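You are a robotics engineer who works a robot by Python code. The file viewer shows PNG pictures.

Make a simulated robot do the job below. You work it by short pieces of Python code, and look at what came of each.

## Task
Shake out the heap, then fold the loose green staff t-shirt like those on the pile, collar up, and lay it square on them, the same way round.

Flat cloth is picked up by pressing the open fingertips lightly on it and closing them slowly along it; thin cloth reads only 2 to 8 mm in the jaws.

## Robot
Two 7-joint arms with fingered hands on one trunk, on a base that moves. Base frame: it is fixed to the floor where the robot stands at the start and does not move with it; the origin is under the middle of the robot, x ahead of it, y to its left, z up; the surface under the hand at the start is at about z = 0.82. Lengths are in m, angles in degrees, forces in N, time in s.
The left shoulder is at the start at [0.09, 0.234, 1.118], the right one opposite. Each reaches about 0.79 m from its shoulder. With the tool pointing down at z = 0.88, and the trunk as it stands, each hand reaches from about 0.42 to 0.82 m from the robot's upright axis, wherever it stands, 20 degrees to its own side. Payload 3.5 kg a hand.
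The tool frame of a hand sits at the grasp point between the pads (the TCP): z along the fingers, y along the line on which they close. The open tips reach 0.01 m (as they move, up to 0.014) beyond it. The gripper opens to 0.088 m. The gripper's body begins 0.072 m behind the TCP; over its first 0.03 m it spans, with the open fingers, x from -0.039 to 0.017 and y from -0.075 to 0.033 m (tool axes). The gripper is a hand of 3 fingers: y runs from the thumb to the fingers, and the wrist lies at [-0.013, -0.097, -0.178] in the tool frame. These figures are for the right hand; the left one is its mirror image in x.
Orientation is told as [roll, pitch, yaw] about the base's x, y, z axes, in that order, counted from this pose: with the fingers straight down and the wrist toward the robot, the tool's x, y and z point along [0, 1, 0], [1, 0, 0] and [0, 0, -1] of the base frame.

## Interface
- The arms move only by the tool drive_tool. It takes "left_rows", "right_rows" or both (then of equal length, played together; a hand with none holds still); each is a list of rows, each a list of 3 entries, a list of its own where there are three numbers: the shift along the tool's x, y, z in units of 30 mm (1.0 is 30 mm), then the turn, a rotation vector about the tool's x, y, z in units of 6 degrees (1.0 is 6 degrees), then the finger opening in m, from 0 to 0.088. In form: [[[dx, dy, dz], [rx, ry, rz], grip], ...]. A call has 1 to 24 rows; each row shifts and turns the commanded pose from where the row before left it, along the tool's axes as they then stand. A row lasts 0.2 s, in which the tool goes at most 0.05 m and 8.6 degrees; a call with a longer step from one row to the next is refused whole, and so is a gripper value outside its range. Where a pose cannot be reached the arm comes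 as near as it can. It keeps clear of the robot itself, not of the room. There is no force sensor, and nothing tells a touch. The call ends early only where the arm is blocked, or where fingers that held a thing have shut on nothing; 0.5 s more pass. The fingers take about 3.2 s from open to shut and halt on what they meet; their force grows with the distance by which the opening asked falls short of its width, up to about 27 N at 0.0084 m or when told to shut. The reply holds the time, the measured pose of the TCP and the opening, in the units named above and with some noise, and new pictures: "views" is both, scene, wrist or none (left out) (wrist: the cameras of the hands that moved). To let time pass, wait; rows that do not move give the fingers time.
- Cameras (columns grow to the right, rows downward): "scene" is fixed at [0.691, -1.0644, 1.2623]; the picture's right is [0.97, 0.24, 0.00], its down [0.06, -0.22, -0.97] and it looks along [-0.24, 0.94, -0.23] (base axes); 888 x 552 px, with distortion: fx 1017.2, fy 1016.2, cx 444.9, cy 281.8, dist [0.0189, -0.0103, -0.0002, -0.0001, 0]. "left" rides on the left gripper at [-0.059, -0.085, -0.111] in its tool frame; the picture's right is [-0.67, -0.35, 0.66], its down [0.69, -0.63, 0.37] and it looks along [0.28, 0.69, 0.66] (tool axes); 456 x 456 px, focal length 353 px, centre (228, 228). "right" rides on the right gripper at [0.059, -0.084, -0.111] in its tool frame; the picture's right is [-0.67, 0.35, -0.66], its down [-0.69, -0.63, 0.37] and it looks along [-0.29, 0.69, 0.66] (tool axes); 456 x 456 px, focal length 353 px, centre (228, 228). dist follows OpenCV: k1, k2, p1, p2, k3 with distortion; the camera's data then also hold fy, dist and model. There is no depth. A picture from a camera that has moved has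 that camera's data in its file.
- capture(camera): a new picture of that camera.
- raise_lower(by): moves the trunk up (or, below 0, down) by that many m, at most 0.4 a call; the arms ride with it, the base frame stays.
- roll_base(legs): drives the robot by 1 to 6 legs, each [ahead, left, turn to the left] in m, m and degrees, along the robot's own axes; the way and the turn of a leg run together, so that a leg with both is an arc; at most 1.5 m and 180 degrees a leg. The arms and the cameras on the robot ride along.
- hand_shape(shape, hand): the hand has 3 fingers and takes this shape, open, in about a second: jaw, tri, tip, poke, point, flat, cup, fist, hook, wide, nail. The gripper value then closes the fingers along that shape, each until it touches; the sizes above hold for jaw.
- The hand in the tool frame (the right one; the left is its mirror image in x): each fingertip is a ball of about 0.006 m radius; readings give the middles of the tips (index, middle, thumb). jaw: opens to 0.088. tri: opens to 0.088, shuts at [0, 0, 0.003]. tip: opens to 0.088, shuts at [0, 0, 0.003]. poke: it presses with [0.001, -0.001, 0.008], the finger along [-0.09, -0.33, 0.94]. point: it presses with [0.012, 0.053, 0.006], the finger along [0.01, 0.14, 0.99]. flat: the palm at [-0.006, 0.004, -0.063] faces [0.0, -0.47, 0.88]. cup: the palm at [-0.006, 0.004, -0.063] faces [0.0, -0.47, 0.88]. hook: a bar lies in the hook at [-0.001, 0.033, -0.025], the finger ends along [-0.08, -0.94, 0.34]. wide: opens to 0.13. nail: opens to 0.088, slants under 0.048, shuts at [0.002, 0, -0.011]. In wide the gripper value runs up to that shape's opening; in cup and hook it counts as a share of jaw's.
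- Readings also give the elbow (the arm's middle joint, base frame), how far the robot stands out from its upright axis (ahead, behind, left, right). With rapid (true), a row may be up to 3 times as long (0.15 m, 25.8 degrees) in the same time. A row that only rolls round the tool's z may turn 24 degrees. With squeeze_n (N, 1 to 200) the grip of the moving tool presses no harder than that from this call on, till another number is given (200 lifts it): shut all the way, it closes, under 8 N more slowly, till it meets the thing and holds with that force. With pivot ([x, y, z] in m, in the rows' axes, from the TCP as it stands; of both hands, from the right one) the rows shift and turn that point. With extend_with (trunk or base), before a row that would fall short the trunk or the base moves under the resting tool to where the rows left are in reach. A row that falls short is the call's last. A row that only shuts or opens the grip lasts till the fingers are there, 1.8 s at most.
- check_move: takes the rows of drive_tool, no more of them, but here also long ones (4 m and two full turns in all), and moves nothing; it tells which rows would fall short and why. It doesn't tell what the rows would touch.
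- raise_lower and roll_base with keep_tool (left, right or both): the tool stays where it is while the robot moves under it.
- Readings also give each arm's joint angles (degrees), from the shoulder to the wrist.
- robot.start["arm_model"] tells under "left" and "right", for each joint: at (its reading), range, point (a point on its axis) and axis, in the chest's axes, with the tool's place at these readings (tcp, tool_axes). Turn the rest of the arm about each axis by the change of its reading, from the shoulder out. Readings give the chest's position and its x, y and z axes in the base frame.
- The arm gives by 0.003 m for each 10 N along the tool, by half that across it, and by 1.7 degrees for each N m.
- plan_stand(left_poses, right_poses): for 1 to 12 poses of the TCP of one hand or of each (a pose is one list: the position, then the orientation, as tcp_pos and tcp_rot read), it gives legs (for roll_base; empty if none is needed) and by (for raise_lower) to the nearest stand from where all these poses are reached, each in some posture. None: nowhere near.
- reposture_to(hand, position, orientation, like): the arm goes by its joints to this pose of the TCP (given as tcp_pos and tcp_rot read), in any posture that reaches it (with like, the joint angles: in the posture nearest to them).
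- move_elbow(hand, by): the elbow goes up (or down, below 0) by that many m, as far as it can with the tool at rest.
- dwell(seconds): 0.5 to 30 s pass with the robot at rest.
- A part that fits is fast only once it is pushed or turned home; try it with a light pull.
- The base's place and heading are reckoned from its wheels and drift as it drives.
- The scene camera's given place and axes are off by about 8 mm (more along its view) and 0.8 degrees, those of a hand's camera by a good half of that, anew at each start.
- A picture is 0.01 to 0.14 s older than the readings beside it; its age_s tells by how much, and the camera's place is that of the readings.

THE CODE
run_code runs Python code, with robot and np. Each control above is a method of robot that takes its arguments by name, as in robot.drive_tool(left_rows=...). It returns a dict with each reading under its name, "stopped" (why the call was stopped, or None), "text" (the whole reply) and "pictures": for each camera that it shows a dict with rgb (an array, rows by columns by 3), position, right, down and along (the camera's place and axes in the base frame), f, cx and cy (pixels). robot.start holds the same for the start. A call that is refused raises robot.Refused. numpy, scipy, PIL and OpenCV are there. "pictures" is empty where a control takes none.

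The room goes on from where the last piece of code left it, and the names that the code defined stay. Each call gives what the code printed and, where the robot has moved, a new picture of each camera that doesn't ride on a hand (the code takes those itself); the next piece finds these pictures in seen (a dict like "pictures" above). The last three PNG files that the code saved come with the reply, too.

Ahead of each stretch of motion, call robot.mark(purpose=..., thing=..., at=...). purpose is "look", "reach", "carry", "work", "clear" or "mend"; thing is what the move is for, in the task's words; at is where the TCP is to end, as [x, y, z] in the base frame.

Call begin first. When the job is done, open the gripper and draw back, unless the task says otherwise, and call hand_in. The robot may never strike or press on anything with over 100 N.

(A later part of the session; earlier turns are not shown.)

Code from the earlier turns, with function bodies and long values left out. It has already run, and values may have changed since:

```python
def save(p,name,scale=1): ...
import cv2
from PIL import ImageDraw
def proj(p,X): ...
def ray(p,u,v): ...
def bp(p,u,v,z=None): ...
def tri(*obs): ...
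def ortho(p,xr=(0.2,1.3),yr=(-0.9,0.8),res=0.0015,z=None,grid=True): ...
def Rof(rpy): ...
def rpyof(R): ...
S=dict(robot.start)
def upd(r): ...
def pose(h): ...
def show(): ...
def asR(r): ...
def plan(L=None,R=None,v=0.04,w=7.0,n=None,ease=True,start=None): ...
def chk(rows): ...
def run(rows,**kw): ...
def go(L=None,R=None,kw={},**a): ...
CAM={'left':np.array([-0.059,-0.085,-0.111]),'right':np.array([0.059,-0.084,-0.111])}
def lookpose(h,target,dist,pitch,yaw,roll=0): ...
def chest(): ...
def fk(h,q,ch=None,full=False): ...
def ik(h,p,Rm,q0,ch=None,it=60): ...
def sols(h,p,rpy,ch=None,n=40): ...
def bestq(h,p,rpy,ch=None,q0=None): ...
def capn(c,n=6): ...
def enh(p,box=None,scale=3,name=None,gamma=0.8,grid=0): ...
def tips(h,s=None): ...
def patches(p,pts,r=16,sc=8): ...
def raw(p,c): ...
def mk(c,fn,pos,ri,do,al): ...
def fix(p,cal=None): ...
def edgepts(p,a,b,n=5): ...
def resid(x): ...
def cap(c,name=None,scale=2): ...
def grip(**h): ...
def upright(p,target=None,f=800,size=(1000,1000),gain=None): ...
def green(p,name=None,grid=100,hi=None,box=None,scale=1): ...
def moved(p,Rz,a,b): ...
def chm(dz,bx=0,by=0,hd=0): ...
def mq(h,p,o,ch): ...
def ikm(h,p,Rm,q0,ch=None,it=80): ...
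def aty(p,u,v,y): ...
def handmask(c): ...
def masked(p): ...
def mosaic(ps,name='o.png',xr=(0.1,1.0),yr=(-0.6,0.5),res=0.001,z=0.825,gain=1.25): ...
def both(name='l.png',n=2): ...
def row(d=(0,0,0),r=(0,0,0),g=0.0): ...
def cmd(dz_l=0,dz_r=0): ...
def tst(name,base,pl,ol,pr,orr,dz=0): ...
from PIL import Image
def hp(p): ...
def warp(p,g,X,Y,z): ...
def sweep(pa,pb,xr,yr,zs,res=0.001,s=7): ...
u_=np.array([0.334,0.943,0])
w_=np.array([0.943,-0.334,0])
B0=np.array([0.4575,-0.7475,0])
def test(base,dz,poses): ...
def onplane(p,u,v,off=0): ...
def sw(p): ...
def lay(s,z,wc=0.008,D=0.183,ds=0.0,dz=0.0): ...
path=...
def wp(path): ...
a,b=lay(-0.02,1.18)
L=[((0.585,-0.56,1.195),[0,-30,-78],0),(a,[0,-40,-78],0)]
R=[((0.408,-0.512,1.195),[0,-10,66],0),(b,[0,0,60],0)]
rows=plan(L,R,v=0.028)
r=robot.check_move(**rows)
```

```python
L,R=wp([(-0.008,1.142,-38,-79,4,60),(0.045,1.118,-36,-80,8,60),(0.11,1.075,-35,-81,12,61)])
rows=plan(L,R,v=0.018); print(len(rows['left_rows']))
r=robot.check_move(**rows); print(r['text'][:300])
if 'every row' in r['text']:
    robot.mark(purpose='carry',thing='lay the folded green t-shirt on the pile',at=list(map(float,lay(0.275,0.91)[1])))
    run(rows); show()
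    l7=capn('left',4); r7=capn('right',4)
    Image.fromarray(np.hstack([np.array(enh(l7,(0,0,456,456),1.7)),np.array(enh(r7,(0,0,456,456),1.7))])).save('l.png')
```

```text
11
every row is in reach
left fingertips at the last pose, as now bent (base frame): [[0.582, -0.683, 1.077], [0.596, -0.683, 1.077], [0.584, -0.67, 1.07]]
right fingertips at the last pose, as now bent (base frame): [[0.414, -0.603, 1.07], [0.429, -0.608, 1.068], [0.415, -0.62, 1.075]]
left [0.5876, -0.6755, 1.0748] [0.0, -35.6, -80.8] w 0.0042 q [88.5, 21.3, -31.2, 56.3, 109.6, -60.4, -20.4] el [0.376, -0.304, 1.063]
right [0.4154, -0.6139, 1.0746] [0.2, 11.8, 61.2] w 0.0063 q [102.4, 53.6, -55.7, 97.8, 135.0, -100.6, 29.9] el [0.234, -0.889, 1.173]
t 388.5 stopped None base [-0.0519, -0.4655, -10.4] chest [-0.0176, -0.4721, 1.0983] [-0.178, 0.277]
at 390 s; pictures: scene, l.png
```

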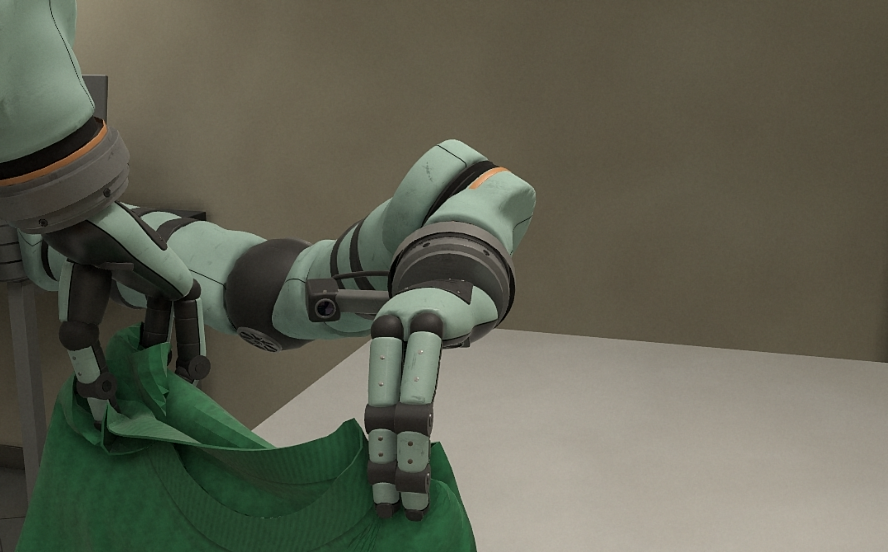

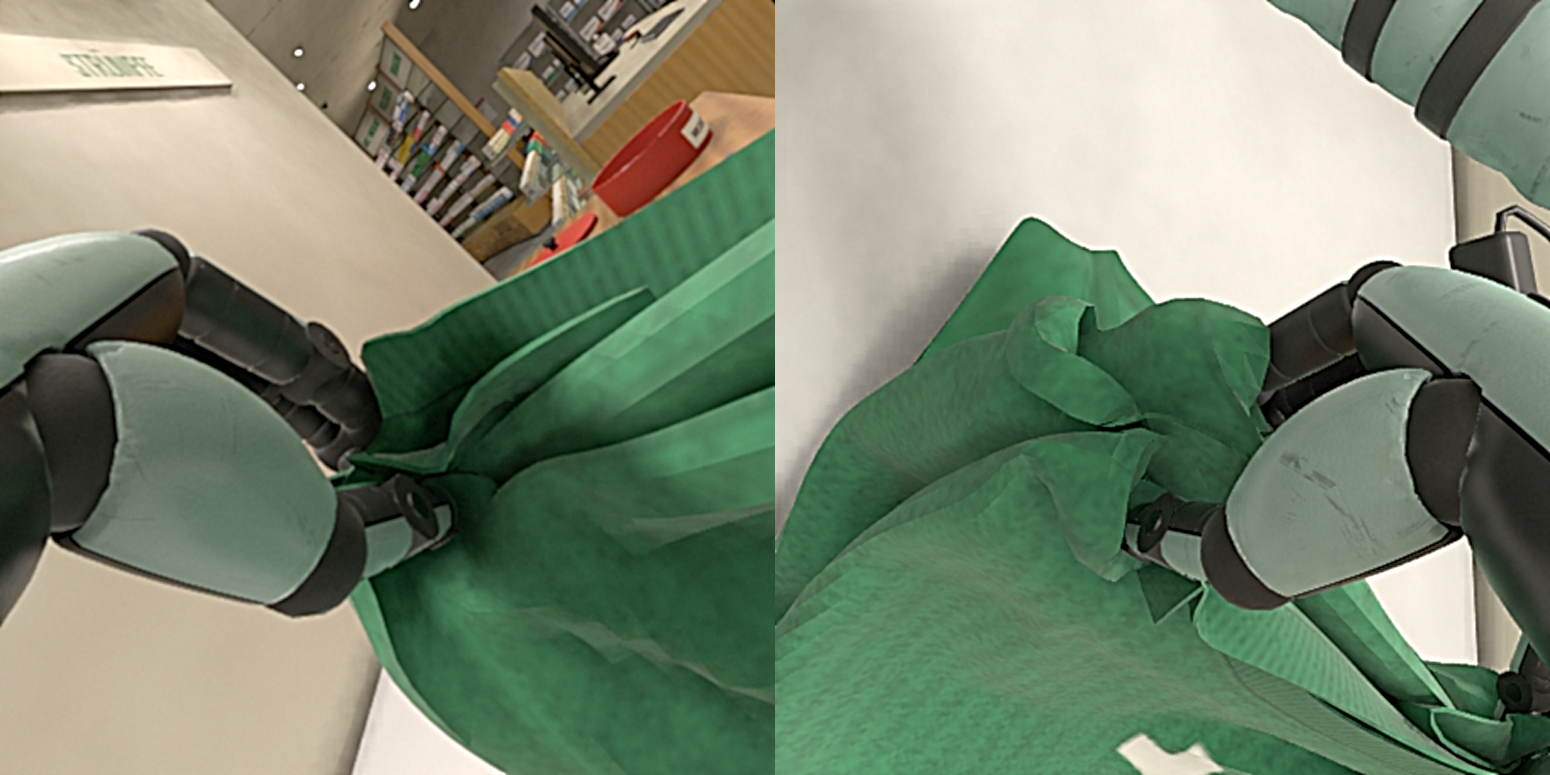

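```python
L,R=wp([(0.17,1.02,-35,-82,18,62),(0.228,0.96,-35,-83,24,64),(0.258,0.925,-35,-84,28,66)])
rows=plan(L,R,v=0.02); print(len(rows['left_rows']))
r=robot.check_move(**rows); print(r['text'][:300])
if 'every row' in r['text']:
    run(rows); show()
    l8=capn('left',4); r8=capn('right',4)
    Image.fromarray(np.hstack([np.array(enh(l8,(0,0,456,456),1.7)),np.array(enh(r8,(0,0,456,456),1.7))])).save('l.png')
```

```text
12
every row is in reach
left fingertips at the last pose, as now bent (base frame): [[0.632, -0.544, 0.927], [0.645, -0.545, 0.928], [0.634, -0.531, 0.921]]
right fingertips at the last pose, as now bent (base frame): [[0.462, -0.469, 0.917], [0.478, -0.472, 0.915], [0.465, -0.484, 0.926]]
left [0.6368, -0.5357, 0.9253] [-0.1, -34.7, -84.0] w 0.0042 q [72.3, 25.8, -19.9, 46.1, 124.0, -75.9, -47.2] el [0.361, -0.247, 0.991]
right [0.4646, -0.4771, 0.9238] [0.1, 28.0, 65.9] w 0.0061 q [102.9, 16.6, -70.2, 65.2, 121.5, -101.2, 24.6] el [0.299, -0.714, 1.115]
t 393.1 stopped None base [-0.0519, -0.4655, -10.4] chest [-0.0177, -0.4712, 1.0983] [-0.178, 0.277]
at 396 s; pictures: scene, l.png
```

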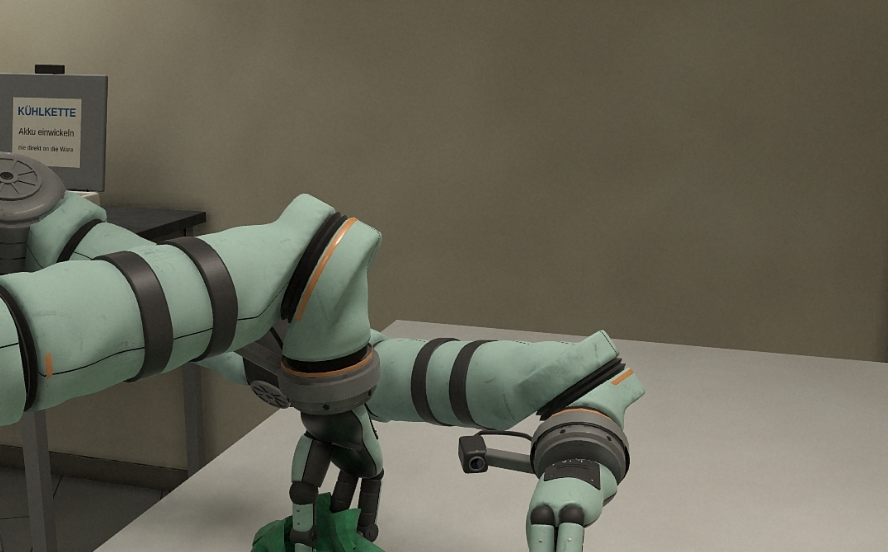

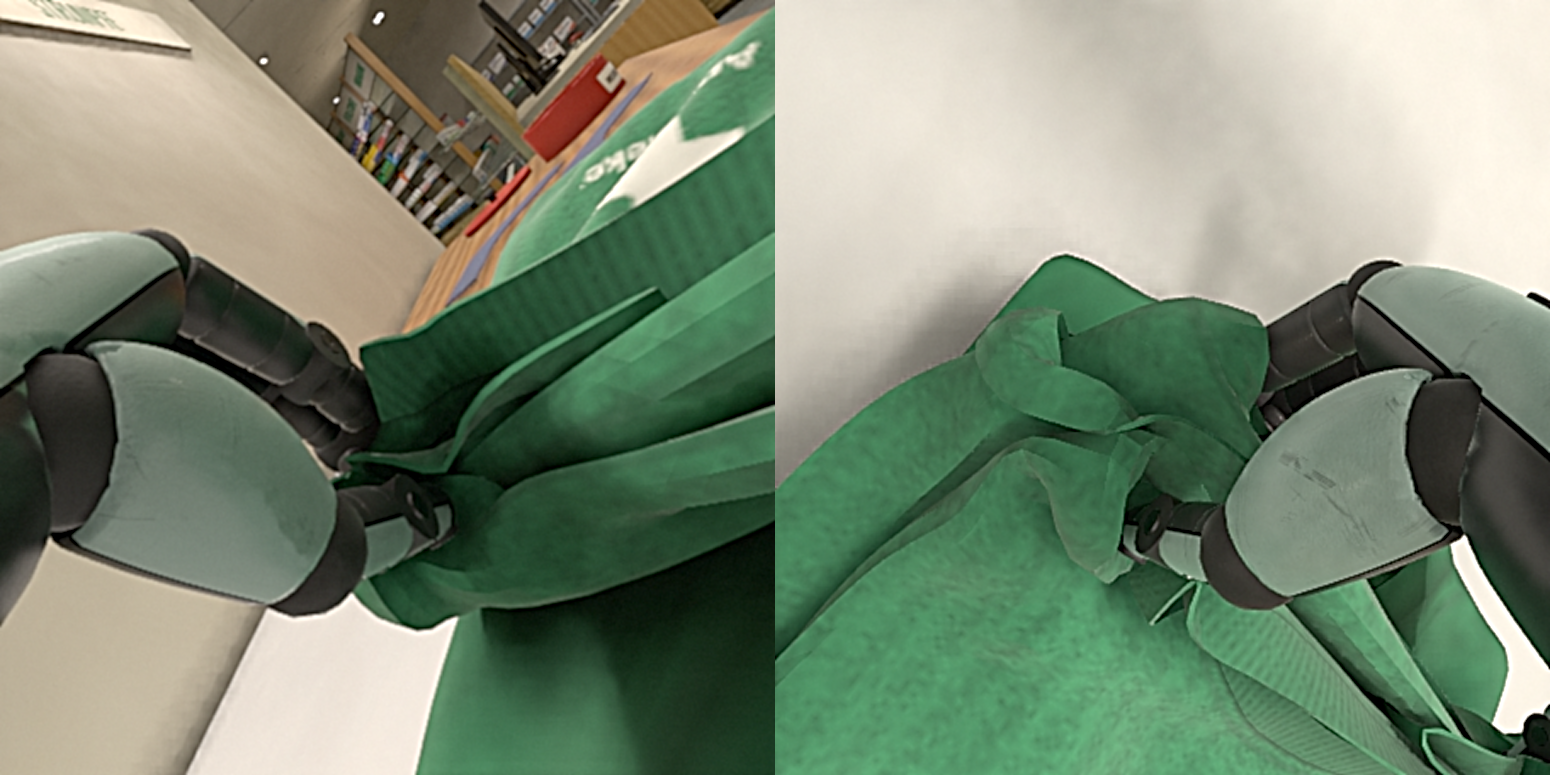

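```python
print('cam',sw(np.array(r8['position'])),sw(np.array(l8['position'])))
print('pile corner',sw(bp(r8,168,150,0.872)), sw(bp(r8,128,188,0.875)))
for u,v in((0,290),(40,246),(80,219),(115,206)):
    print('hem half edge',[sw(bp(r8,u,v,z)) for z in (0.89,0.91)])
for u,v in((0,375),(50,330),(100,280),(140,258)):
    print('chest edge',[sw(bp(r8,u,v,z)) for z in (0.905,0.925)])
print('logo',[sw(bp(l8,402,94,z)) for z in (0.90,0.91,0.92)])
print('pile far edge',[sw(bp(l8,u,v,0.875)) for u,v in((268,365),(247,450))])
def ortho_uw(p,z,name=None,sr=(-0.08,0.42),wr=(-0.22,0.22),res=0.0005):
    ss=np.arange(sr[1],sr[0],-res); ws=np.arange(wr[0],wr[1],res); Sg,Wg=np.meshgrid(ss,ws,indexing='ij')
    X=B0[0]+Sg*u_[0]+Wg*w_[0]; Y=B0[1]+Sg*u_[1]+Wg*w_[1]
    a=np.asarray(p['rgb'],float); m=(a[...,1]>1.35*a[...,0])&(a[...,1]>25); a=a*150/np.median(a[...,1][m])
    o=np.stack([warp(p,a[...,k],X,Y,z) for k in range(3)],-1); o=np.clip(o+0.8*(o-cv2.GaussianBlur(o,(0,0),5)),0,255)
    im=Image.fromarray(o.astype(np.uint8)); d=ImageDraw.Draw(im,'RGBA')
    f=lambda s,w:((w-wr[0])/res,(sr[1]-s)/res)
    d.line([f(*q) for q in ((-0.003,-0.132),(0.31,-0.133),(0.325,-0.085),(0.345,-0.07),(0.32,0.003),(0.345,0.077),(0.325,0.09),(0.31,0.135),(-0.003,0.133),(-0.003,-0.132))],fill=(255,0,0,200))
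    for s in np.arange(0,0.41,0.1): d.line([f(s,wr[0]),f(s,wr[1])],fill=(255,255,0,60)); d.text(f(s,wr[0]),'%.1f'%s,fill=(255,0,0))
    for w in np.arange(-0.2,0.21,0.1): d.line([f(sr[0],w),f(sr[1],w)],fill=(255,255,0,60)); d.text(f(sr[1],w),'%.1f'%w,fill=(255,0,0))
    if name: im.save(name)
    return im
ortho_uw(r8,0.9,'o.png')
```

```text
cam [ 0.241 -0.145  1.06 ] [0.344 0.001 0.967]
pile corner [ 0.309 -0.134  0.872] [ 0.278 -0.137  0.875]
hem half edge [array([ 0.208, -0.149,  0.89 ]), array([ 0.212, -0.149,  0.91 ])]
hem half edge [array([ 0.231, -0.149,  0.89 ]), array([ 0.232, -0.149,  0.91 ])]
hem half edge [array([ 0.25 , -0.144,  0.89 ]), array([ 0.249, -0.144,  0.91 ])]
hem half edge [array([ 0.264, -0.137,  0.89 ]), array([ 0.262, -0.137,  0.91 ])]
chest edge [array([ 0.187, -0.129,  0.905]), array([ 0.194, -0.131,  0.925])]
chest edge [array([ 0.209, -0.126,  0.905]), array([ 0.213, -0.128,  0.925])]
chest edge [array([ 0.234, -0.123,  0.905]), array([ 0.235, -0.125,  0.925])]
chest edge [array([ 0.251, -0.115,  0.905]), array([ 0.25 , -0.119,  0.925])]
logo [array([0.069, 0.049, 0.9  ]), array([0.11 , 0.042, 0.91 ]), array([0.151, 0.035, 0.92 ])]
pile far edge [array([0.243, 0.146, 0.875]), array([0.286, 0.142, 0.875])]
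at 396 s; pictures: o.png
```

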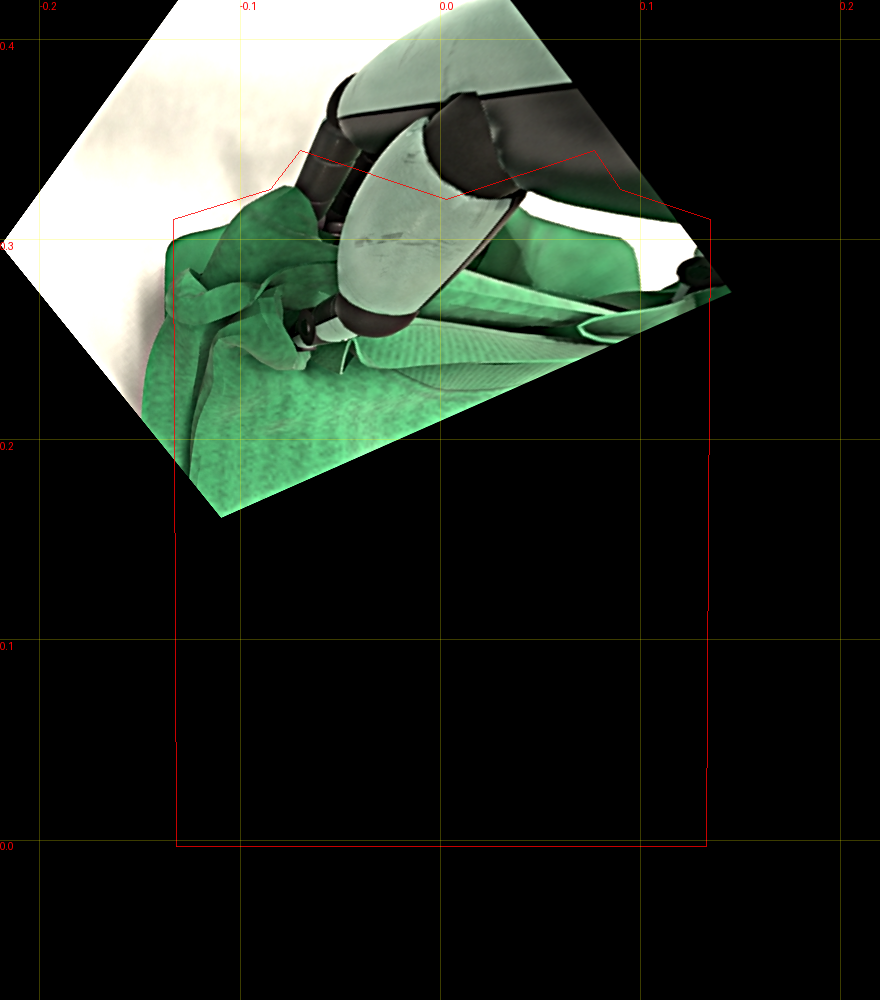

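```python
a,b=lay(0.282,0.901,wc=0.011,D=0.185)
L=[(a,[0,-35,-82],0)]; R=[(b,[0,30,66],0)]
rows=plan(L,R,v=0.008)
a2,b2=lay(0.335,0.903,wc=0.011,D=0.185); a3,b3=lay(0.36,0.96,wc=0.008,D=0.18)
r=robot.check_move(**plan(L+[(a2,[0,-30,-76],0.03),(a3,[0,-10,-70],0.03)],R+[(b2,[0,25,64],0.03),(b3,[0,22,62],0.03)],v=0.02)); print(r['text'][:400])
if 'every row' in r['text']:
    run(rows)
    robot.mark(purpose='clear',thing='folded green t-shirt on the pile',at=list(map(float,b3)))
    grip(left=0.028,right=0.034); show(); print([sw(t) for t in tips('left')],[sw(t) for t in tips('right')])
    l8=capn('left',4); r8=capn('right',4)
    Image.fromarray(np.hstack([np.array(enh(l8,(0,0,456,456),1.7)),np.array(enh(r8,(0,0,456,456),1.7))])).save('l.png')
```

```text
right hand would fall short: row 7, 8, 9 (row 7: the arm would meet the robot's body; short by 0.017 m and 1.0 degrees; no clear posture reaches the last pose from here; it does with the base 0.1 m ahead and 0.0 to the left; it does with the tool turned by [27.0, -14.0, 0.0] degrees about the base axes; with extend_with the robot looks for a place from which the rows are in reach)
left fingertips
at 397 s; pictures: scene
```

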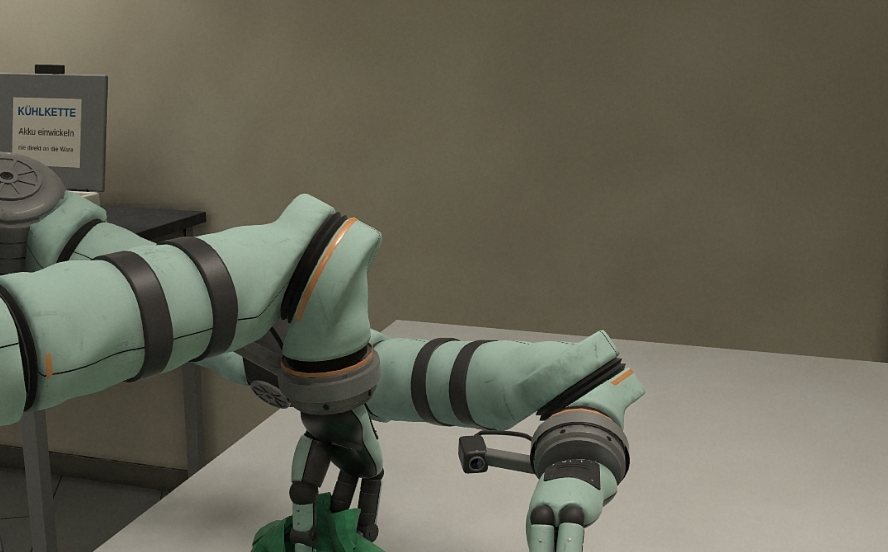

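```python
r=robot.check_move(**plan(L+[(a2,[0,-30,-76],0.03),(a3,[0,-10,-70],0.03)],R+[(b2,[0,14,64],0.03),(b3,[0,10,62],0.03)],v=0.02)); print(r['text'][:400])
if 'every row' in r['text']:
    run(rows)
    robot.mark(purpose='clear',thing='folded green t-shirt on the pile',at=list(map(float,b3)))
    grip(left=0.028,right=0.034); show(); print([sw(t) for t in tips('left')],[sw(t) for t in tips('right')])
    l8=capn('left',4); r8=capn('right',4)
    Image.fromarray(np.hstack([np.array(enh(l8,(0,0,456,456),1.7)),np.array(enh(r8,(0,0,456,456),1.7))])).save('l.png')
```

```text
every row is in reach
left fingertips at the last pose, as now bent (base frame): [[0.668, -0.45, 0.959], [0.681, -0.448, 0.958], [0.667, -0.436, 0.958]]
right fingertips at the last pose, as now bent (base frame): [[0.499, -0.37, 0.955], [0.514, -0.375, 0.955], [0.499, -0.388, 0.96]]
left [0.6494, -0.5154, 0.9012] [0.0, -35.0, -82.0] w 0.0204 q [71.3, 25.5, -17.8, 41.5, 124.5, -76.1, -52.2] el [0.359, -0.245, 0.987]
right [0.4758, -0.4536, 0.9012] [-0.2, 30.2, 66.0] w 0.0252 q [103.3, 8.2, -70.9, 53.1, 119.8, -101.2, 20.3] el [0.297, -0.672, 1.104]
t 400.9 stopped None base [-0.0519, -0.4655, -10.4] chest [-0.0176, -0.4706, 1.0983] [-0.178, 0.277]
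[array([0.267, 0.106, 0.908]), array([0.273, 0.118, 0.909]), array([0.292, 0.099, 0.891])] [array([ 0.298, -0.085,  0.891]), array([ 0.296, -0.071,  0.89 ]), array([ 0.268, -0.083,  0.908])]
at 402 s; pictures: scene, l.png
```

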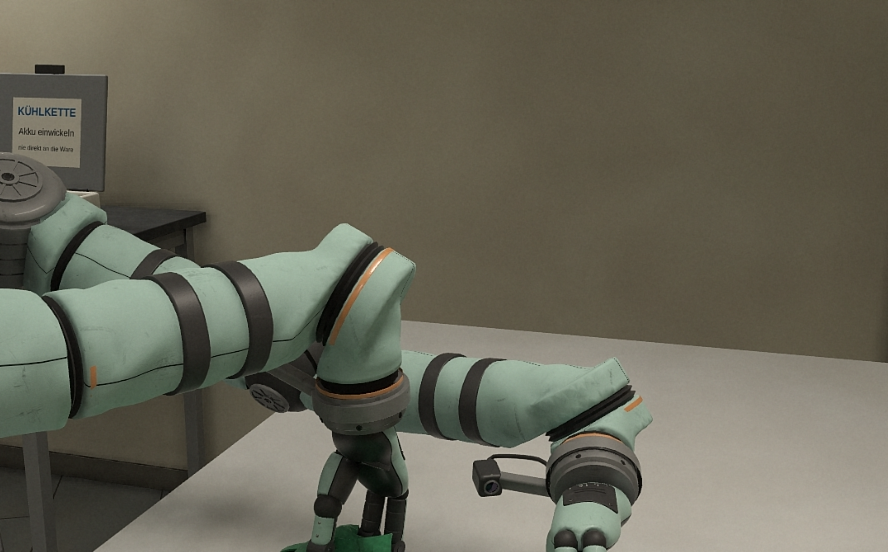

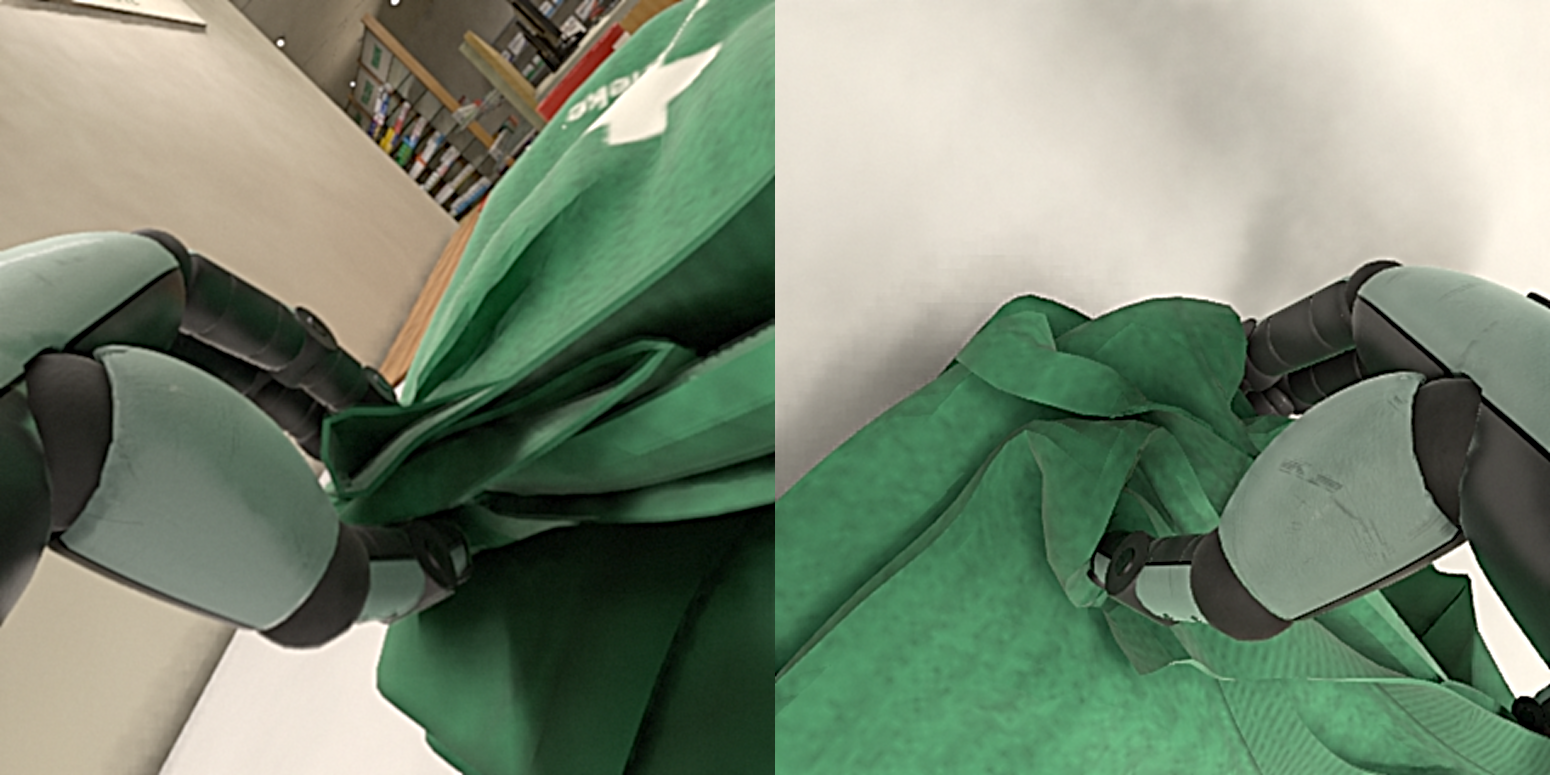

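```python
a2,b2=lay(0.32,0.902,wc=0.011,D=0.185); a3,b3=lay(0.362,0.903,wc=0.011,D=0.185); a4,b4=lay(0.38,0.95,wc=0.008,D=0.18)
L=[(a2,[0,-32,-78],0.028),(a3,[0,-24,-72],0.028),(a4,[0,-8,-68],0.04)]
R=[(b2,[0,19,65],0.034),(b3,[0,10,64],0.034),(b4,[0,8,62],0.04)]
rows=plan(L,R,v=0.014); print(len(rows['left_rows']))
r=robot.check_move(**rows); print(r['text'][:400])
if 'every row' in r['text']:
    run(rows); show()
    l9=capn('left',4); r9=capn('right',4)
    Image.fromarray(np.hstack([np.array(enh(l9,(0,0,456,456),1.7)),np.array(enh(r9,(0,0,456,456),1.7))])).save('l.png')
```

```text
11
every row is in reach
left fingertips at the last pose, as now bent (base frame): [[0.679, -0.439, 0.949], [0.692, -0.435, 0.95], [0.672, -0.409, 0.946]]
right fingertips at the last pose, as now bent (base frame): [[0.51, -0.344, 0.944], [0.523, -0.35, 0.944], [0.498, -0.377, 0.95]]
left [0.6772, -0.422, 0.9502] [-0.1, -7.9, -68.2] w 0.0389 q [82.3, 39.5, -34.9, 47.0, 113.5, -83.4, -19.4] el [0.376, -0.204, 1.061]
right [0.5072, -0.3613, 0.9494] [-0.1, 8.3, 62.0] w 0.0403 q [105.1, 3.4, -61.8, 48.2, 108.3, -81.5, 15.6] el [0.292, -0.645, 1.11]
t 404.3 stopped None base [-0.0519, -0.4655, -10.4] chest [-0.0172, -0.4703, 1.098] [-0.178, 0.277]
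at 404 s; pictures: scene, l.png
```

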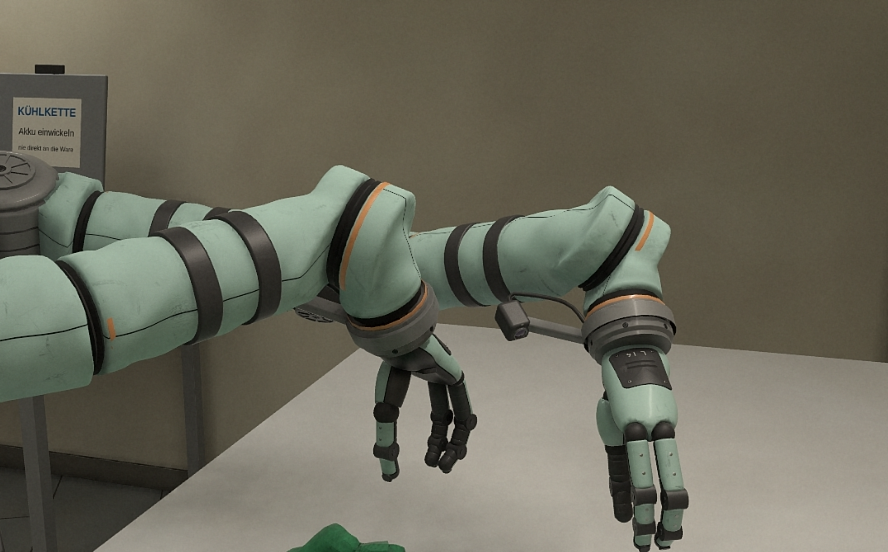

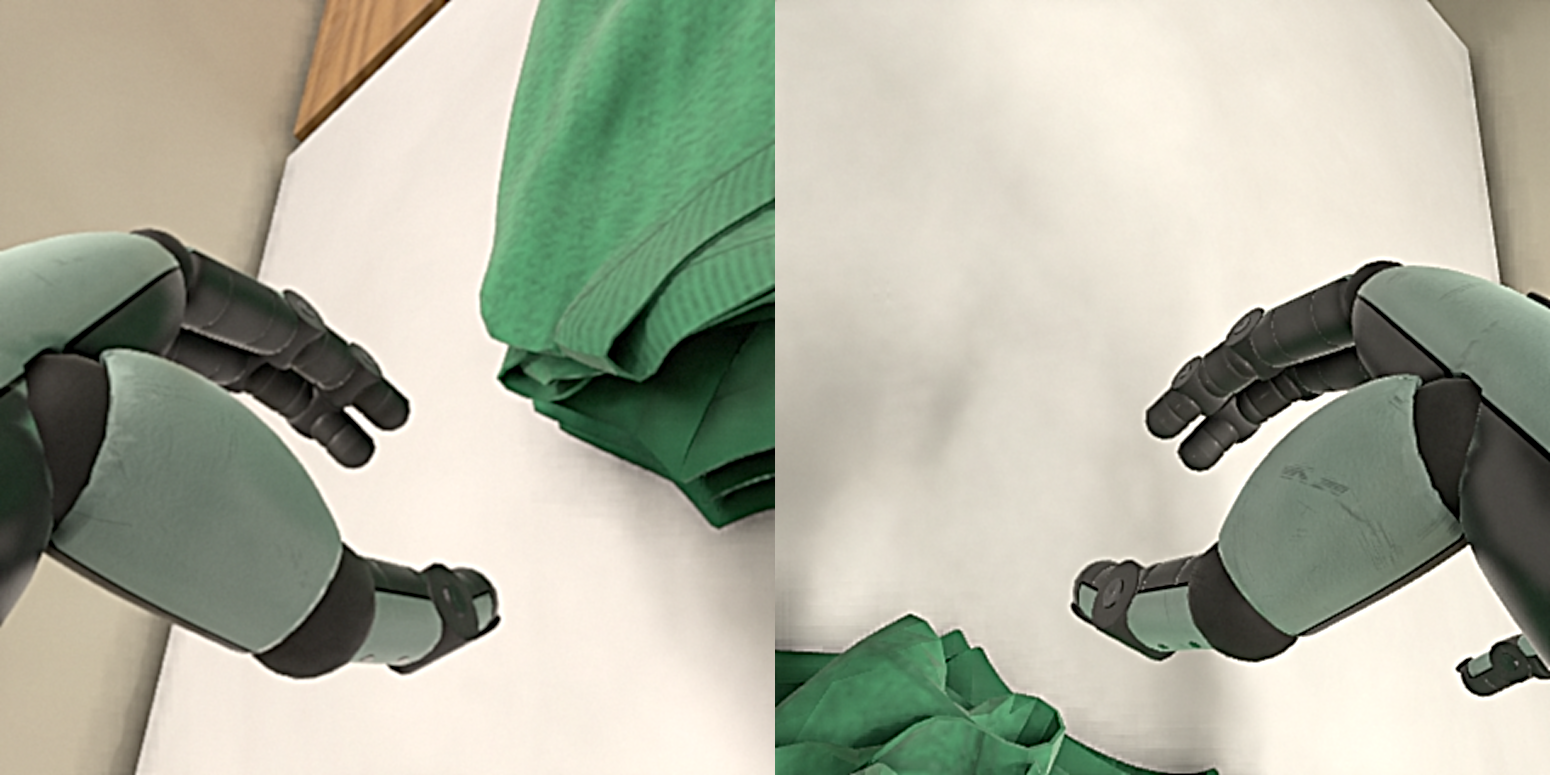

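```python
outl=[B0+s*u_+w*w_+[0,0,0.9] for s,w in ((0,-0.135),(0.31,-0.135),(0.345,-0.07),(0.345,0.077),(0.31,0.135),(0,0.135))]
def fake(h,p,rpy):
    Rm=Rof(rpy); sg=1 if h=='right' else -1
    return dict(position=np.array(p)+Rm@CAM[h],right=Rm@np.array([-0.67,0.35*sg,-0.66*sg]),down=Rm@np.array([-0.69*sg,-0.63,0.37]),along=Rm@np.array([-0.285*sg,0.69,0.66]),f=353,cx=228,cy=228)
def pj(p,P_): d=P_-p['position']; z=d@p['along']; return (round(228+353*(d@p['right'])/z),round(228+353*(d@p['down'])/z))
for h,p,o in (('left',(0.62,-0.45,1.2),[0,18,-60]),('left',(0.60,-0.42,1.2),[0,15,-55]),('left',(0.60,-0.47,1.22),[0,22,-55]),('left',(0.64,-0.45,1.18),[0,15,-65]),('right',(0.40,-0.68,1.12),[0,20,45]),('right',(0.38,-0.66,1.15),[0,20,25]),('right',(0.42,-0.72,1.15),[0,25,45])):
    f=fake(h,p,o); q=ikm(h,np.array(p),Rof(o),np.array(S[h+'_joint angles']),chm(-0.009,-0.0519,-0.4655,-10.4))
    print(h,p,o,[pj(f,x) for x in outl],'cam',sw(f['position']),'err %.3f m %d'%(q[1],q[2]))
```

```text
left (0.62, -0.45, 1.2) [0, 18, -60] [(631, -28), (604, 308), (505, 331), (347, 299), (303, 262), (337, 30)] cam [ 0.32  -0.02   1.332] err 0.032 m 15
left (0.6, -0.42, 1.2) [0, 15, -55] [(650, -26), (585, 308), (485, 324), (335, 284), (298, 245), (353, 22)] cam [ 0.339 -0.053  1.329] err 0.000 m 16
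left (0.6, -0.47, 1.22) [0, 22, -55] [(617, 12), (547, 328), (460, 340), (323, 300), (286, 262), (336, 34)] cam [ 0.283 -0.023  1.355] err 0.037 m 20
left (0.64, -0.45, 1.18) [0, 15, -65] [(639, -56), (668, 297), (555, 331), (371, 308), (320, 272), (336, 35)] cam [ 0.338 -0.007  1.309] err 0.034 m 2
right (0.4, -0.68, 1.12) [0, 20, 45] [(24, 324), (128, 31), (190, 38), (286, 97), (313, 138), (274, 369)] cam [ 0.033 -0.148  1.253] err 0.000 m 18
right (0.38, -0.66, 1.15) [0, 20, 25] [(70, 352), (56, 47), (117, 31), (228, 58), (265, 90), (288, 311)] cam [ 0.07  -0.173  1.283] err 0.000 m 16
right (0.42, -0.72, 1.15) [0, 25, 45] [(17, 261), (119, -12), (181, -4), (280, 58), (307, 100), (256, 320)] cam [ 0.012 -0.11   1.286] err 0.000 m 10
at 404 s; pictures: none, as the robot has not moved
```

```python
L=[((0.62,-0.40,1.04),[0,4,-64],0.04),((0.53,-0.42,1.16),[0,14,-58],0.04)]
R=[((0.47,-0.47,1.04),[0,12,58],0.04),((0.42,-0.64,1.13),[0,18,50],0.04)]
for h,x in(('left',L),('right',R)): print([pj(fake(h,x[-1][0],x[-1][1]),p) for p in outl])
rows=plan(L,R,v=0.04); r=robot.check_move(**rows); print(r['text'][:400])
if 'every row' in r['text']:
    robot.mark(purpose='look',thing='folded green t-shirt on the pile',at=[0.42,-0.64,1.13])
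    run(rows); show()
    l10=capn('left',8); r10=capn('right',8)
    green(l10,'l.png',scale=2.4,grid=50); green(r10,'r.png',scale=2.4,grid=50)
    Image.fromarray(np.hstack([np.array(ortho_uw(r10,0.9)),np.array(ortho_uw(l10,0.9))])).save('o.png')
```

```text
[(539, -16), (492, 310), (403, 329), (270, 294), (236, 258), (284, 38)]
[(-19, 377), (121, 80), (183, 89), (276, 149), (301, 190), (246, 429)]
every row is in reach
left fingertips at the last pose, as now bent (base frame): [[0.538, -0.444, 1.15], [0.55, -0.436, 1.151], [0.515, -0.398, 1.163]]
right fingertips at the last pose, as now bent (base frame): [[0.431, -0.619, 1.118], [0.441, -0.628, 1.118], [0.403, -0.66, 1.135]]
left [0.529, -0.4212, 1.16] [0.1, 14.1, -57.8] w 0.0389 q [110.0, 54.2, -53.1, 73.1, 139.7, -120.6, 42.0] el [0.357, -0.177, 1.21]
right [0.418, -0.6413, 1.1297] [0.2, 18.0, 50.2] w 0.0403 q [113.9, 55.2, -62.2, 89.3, 145.0, -111.0, 40.3] el [0.223, -0.878, 1.224]
t 407.4 stopped None base [-0.0519, -0.4655, -10.4] chest [-0.0182, -0.4717, 1.0981] [-0.178, 0.277]
at 407 s; pictures: scene, l.png, r.png, o.png
```

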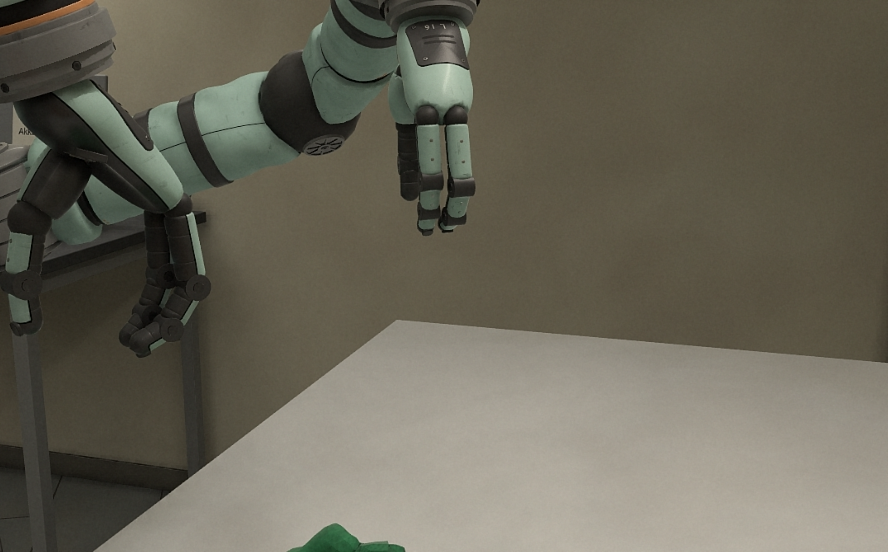

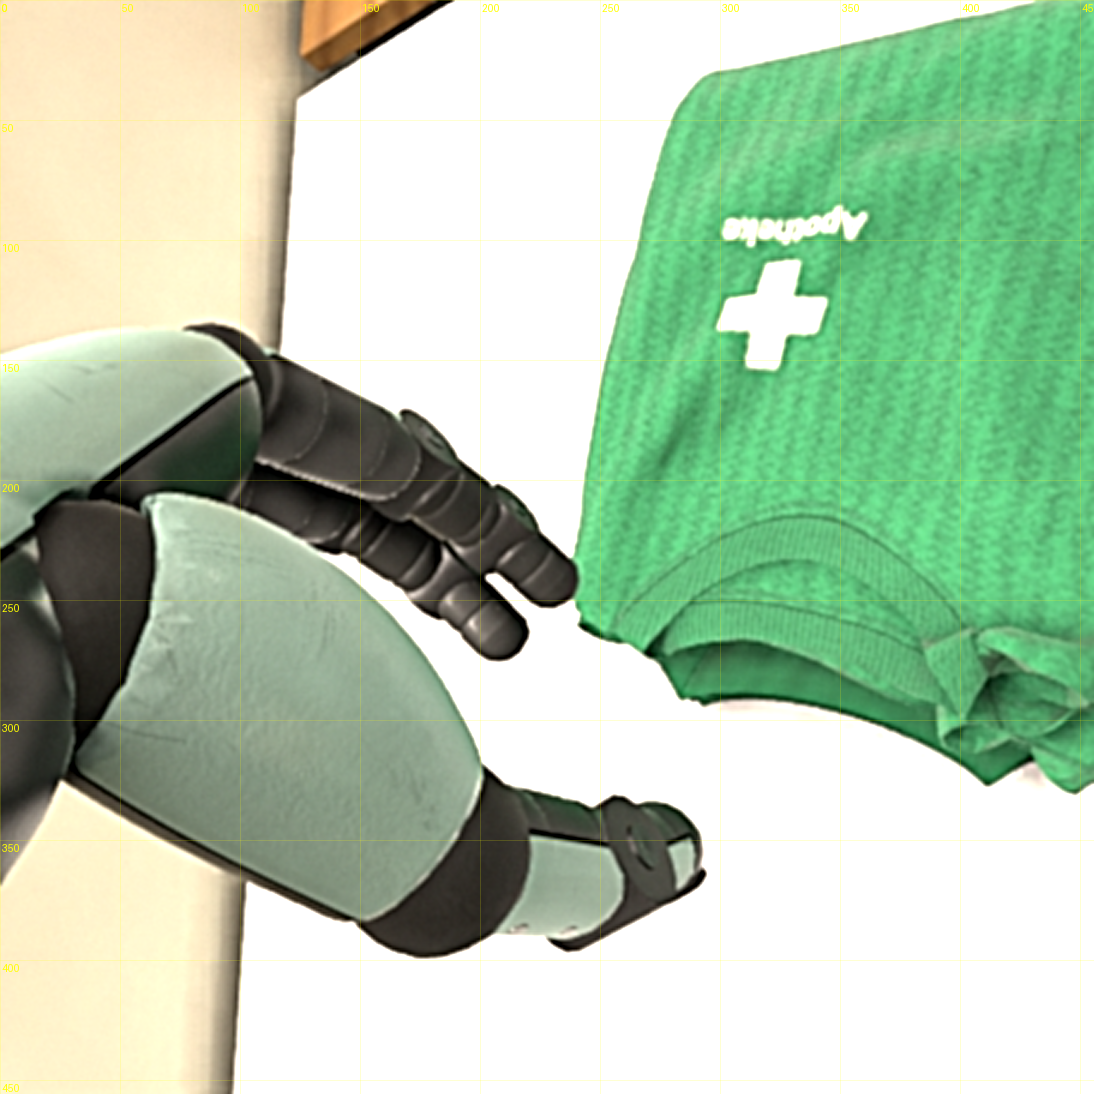

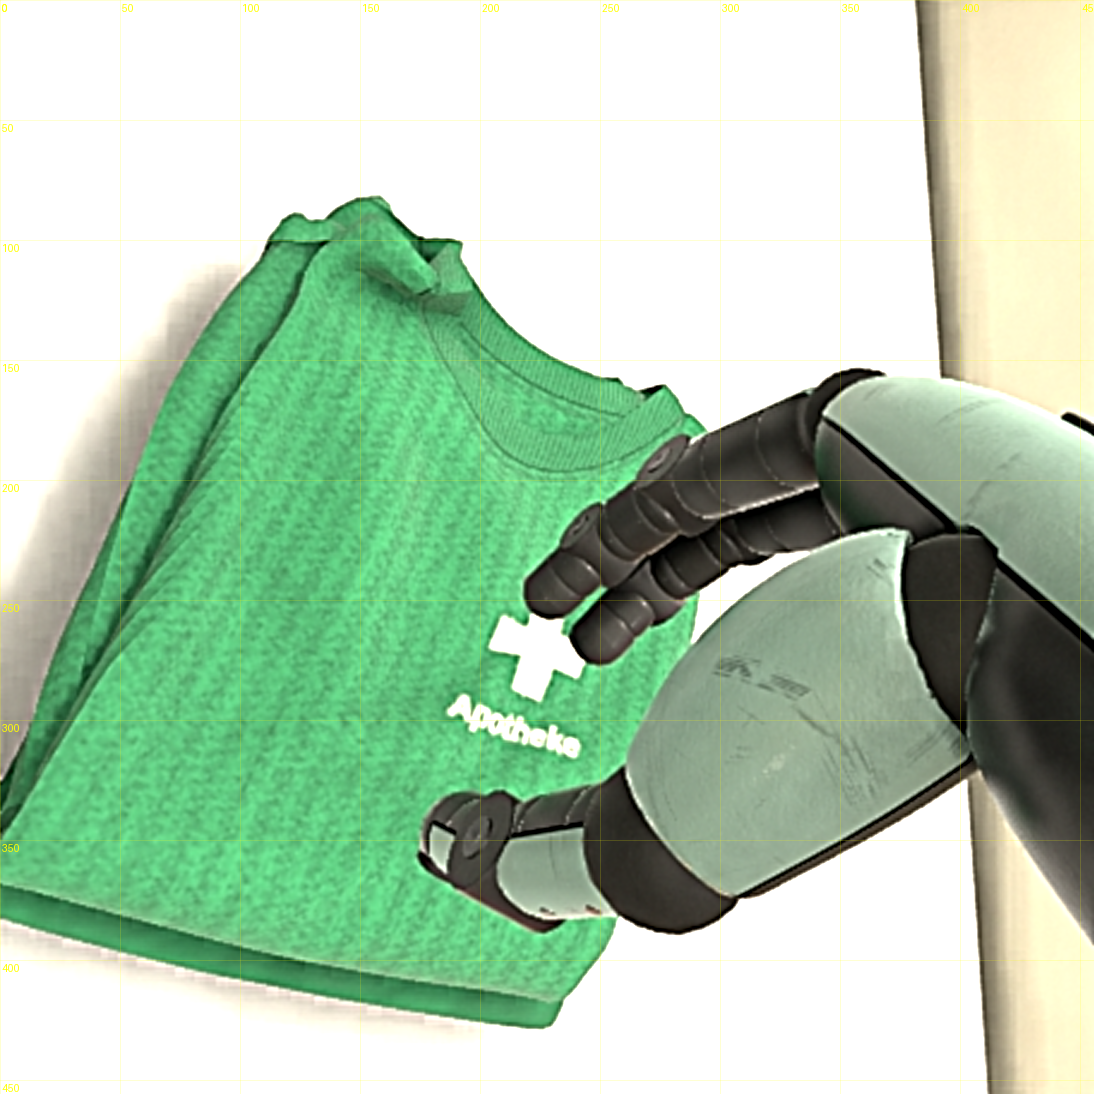

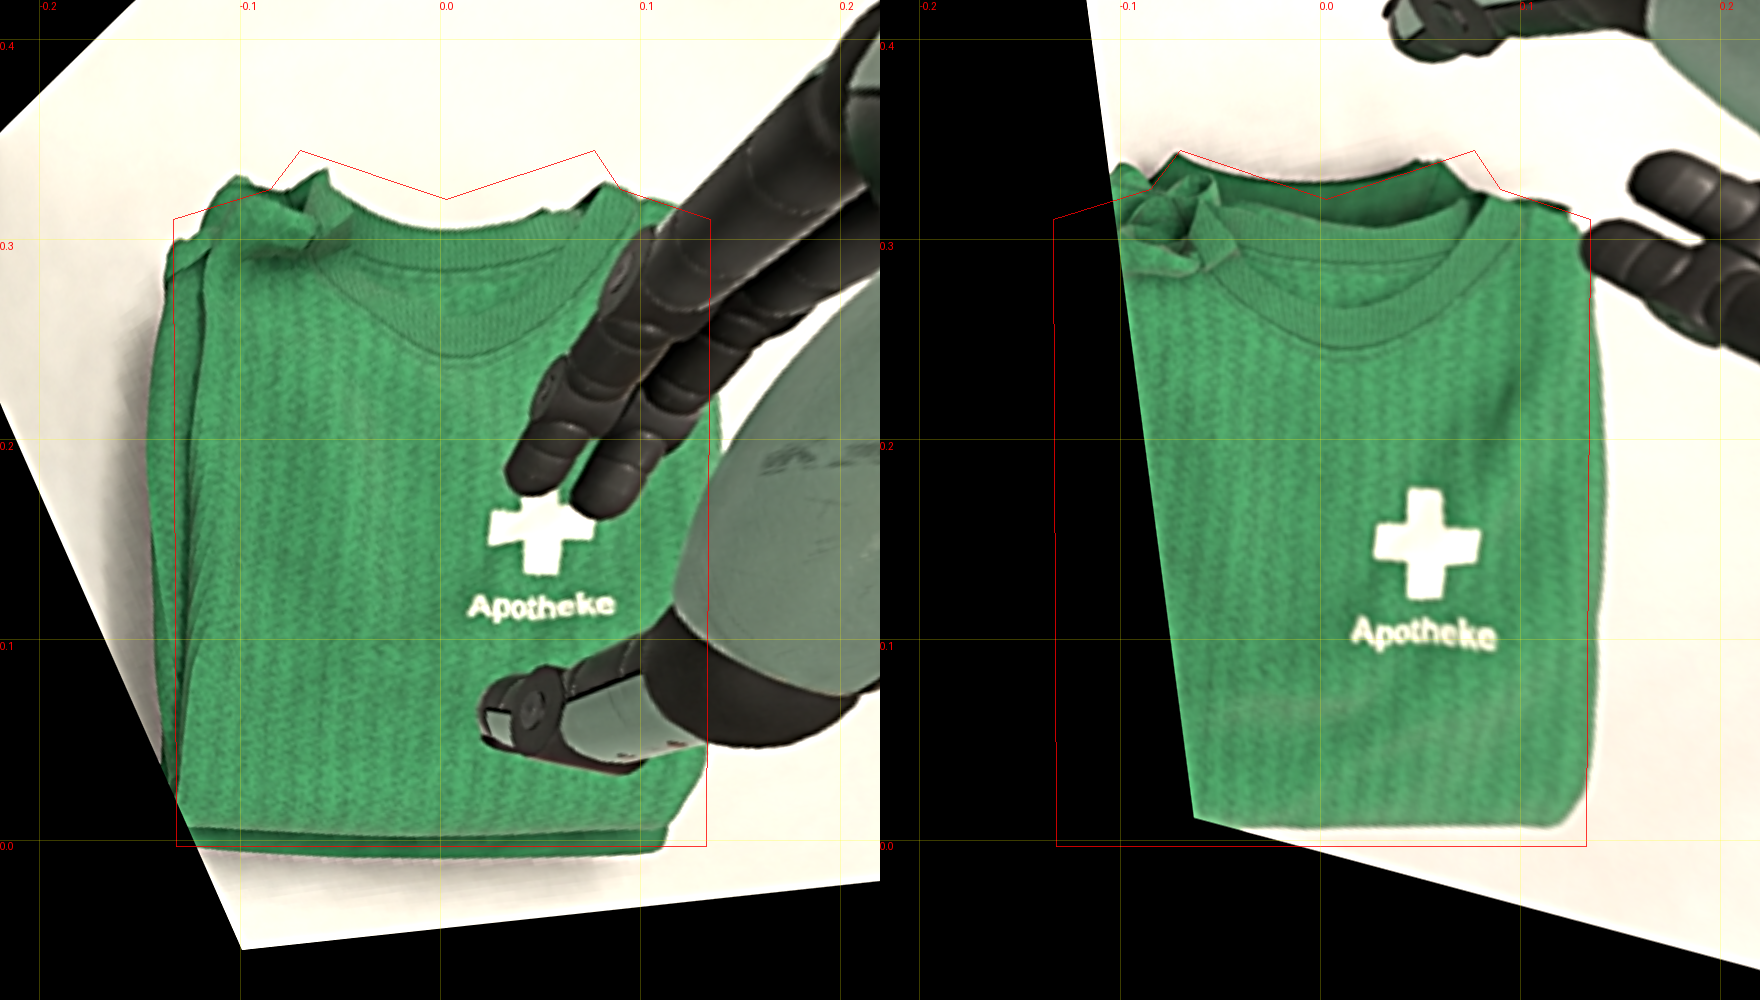

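```python
s10=capn('scene',6)
green(l10,'a.png',box=(356,230,456,340),scale=9,grid=10); green(r10,'b.png',box=(100,65,210,150),scale=10,grid=10); green(s10,'c.png',box=(270,505,420,552),scale=8,grid=10)
print('logo',sw(tri((l10,321,131),(r10,224,272))[0]),'neck front',sw(tri((l10,335,215),(r10,235,196))[0]))
```

```text
logo [0.153 0.048 0.907] neck front [0.246 0.023 0.907]
at 407 s; pictures: a.png, b.png, c.png
```

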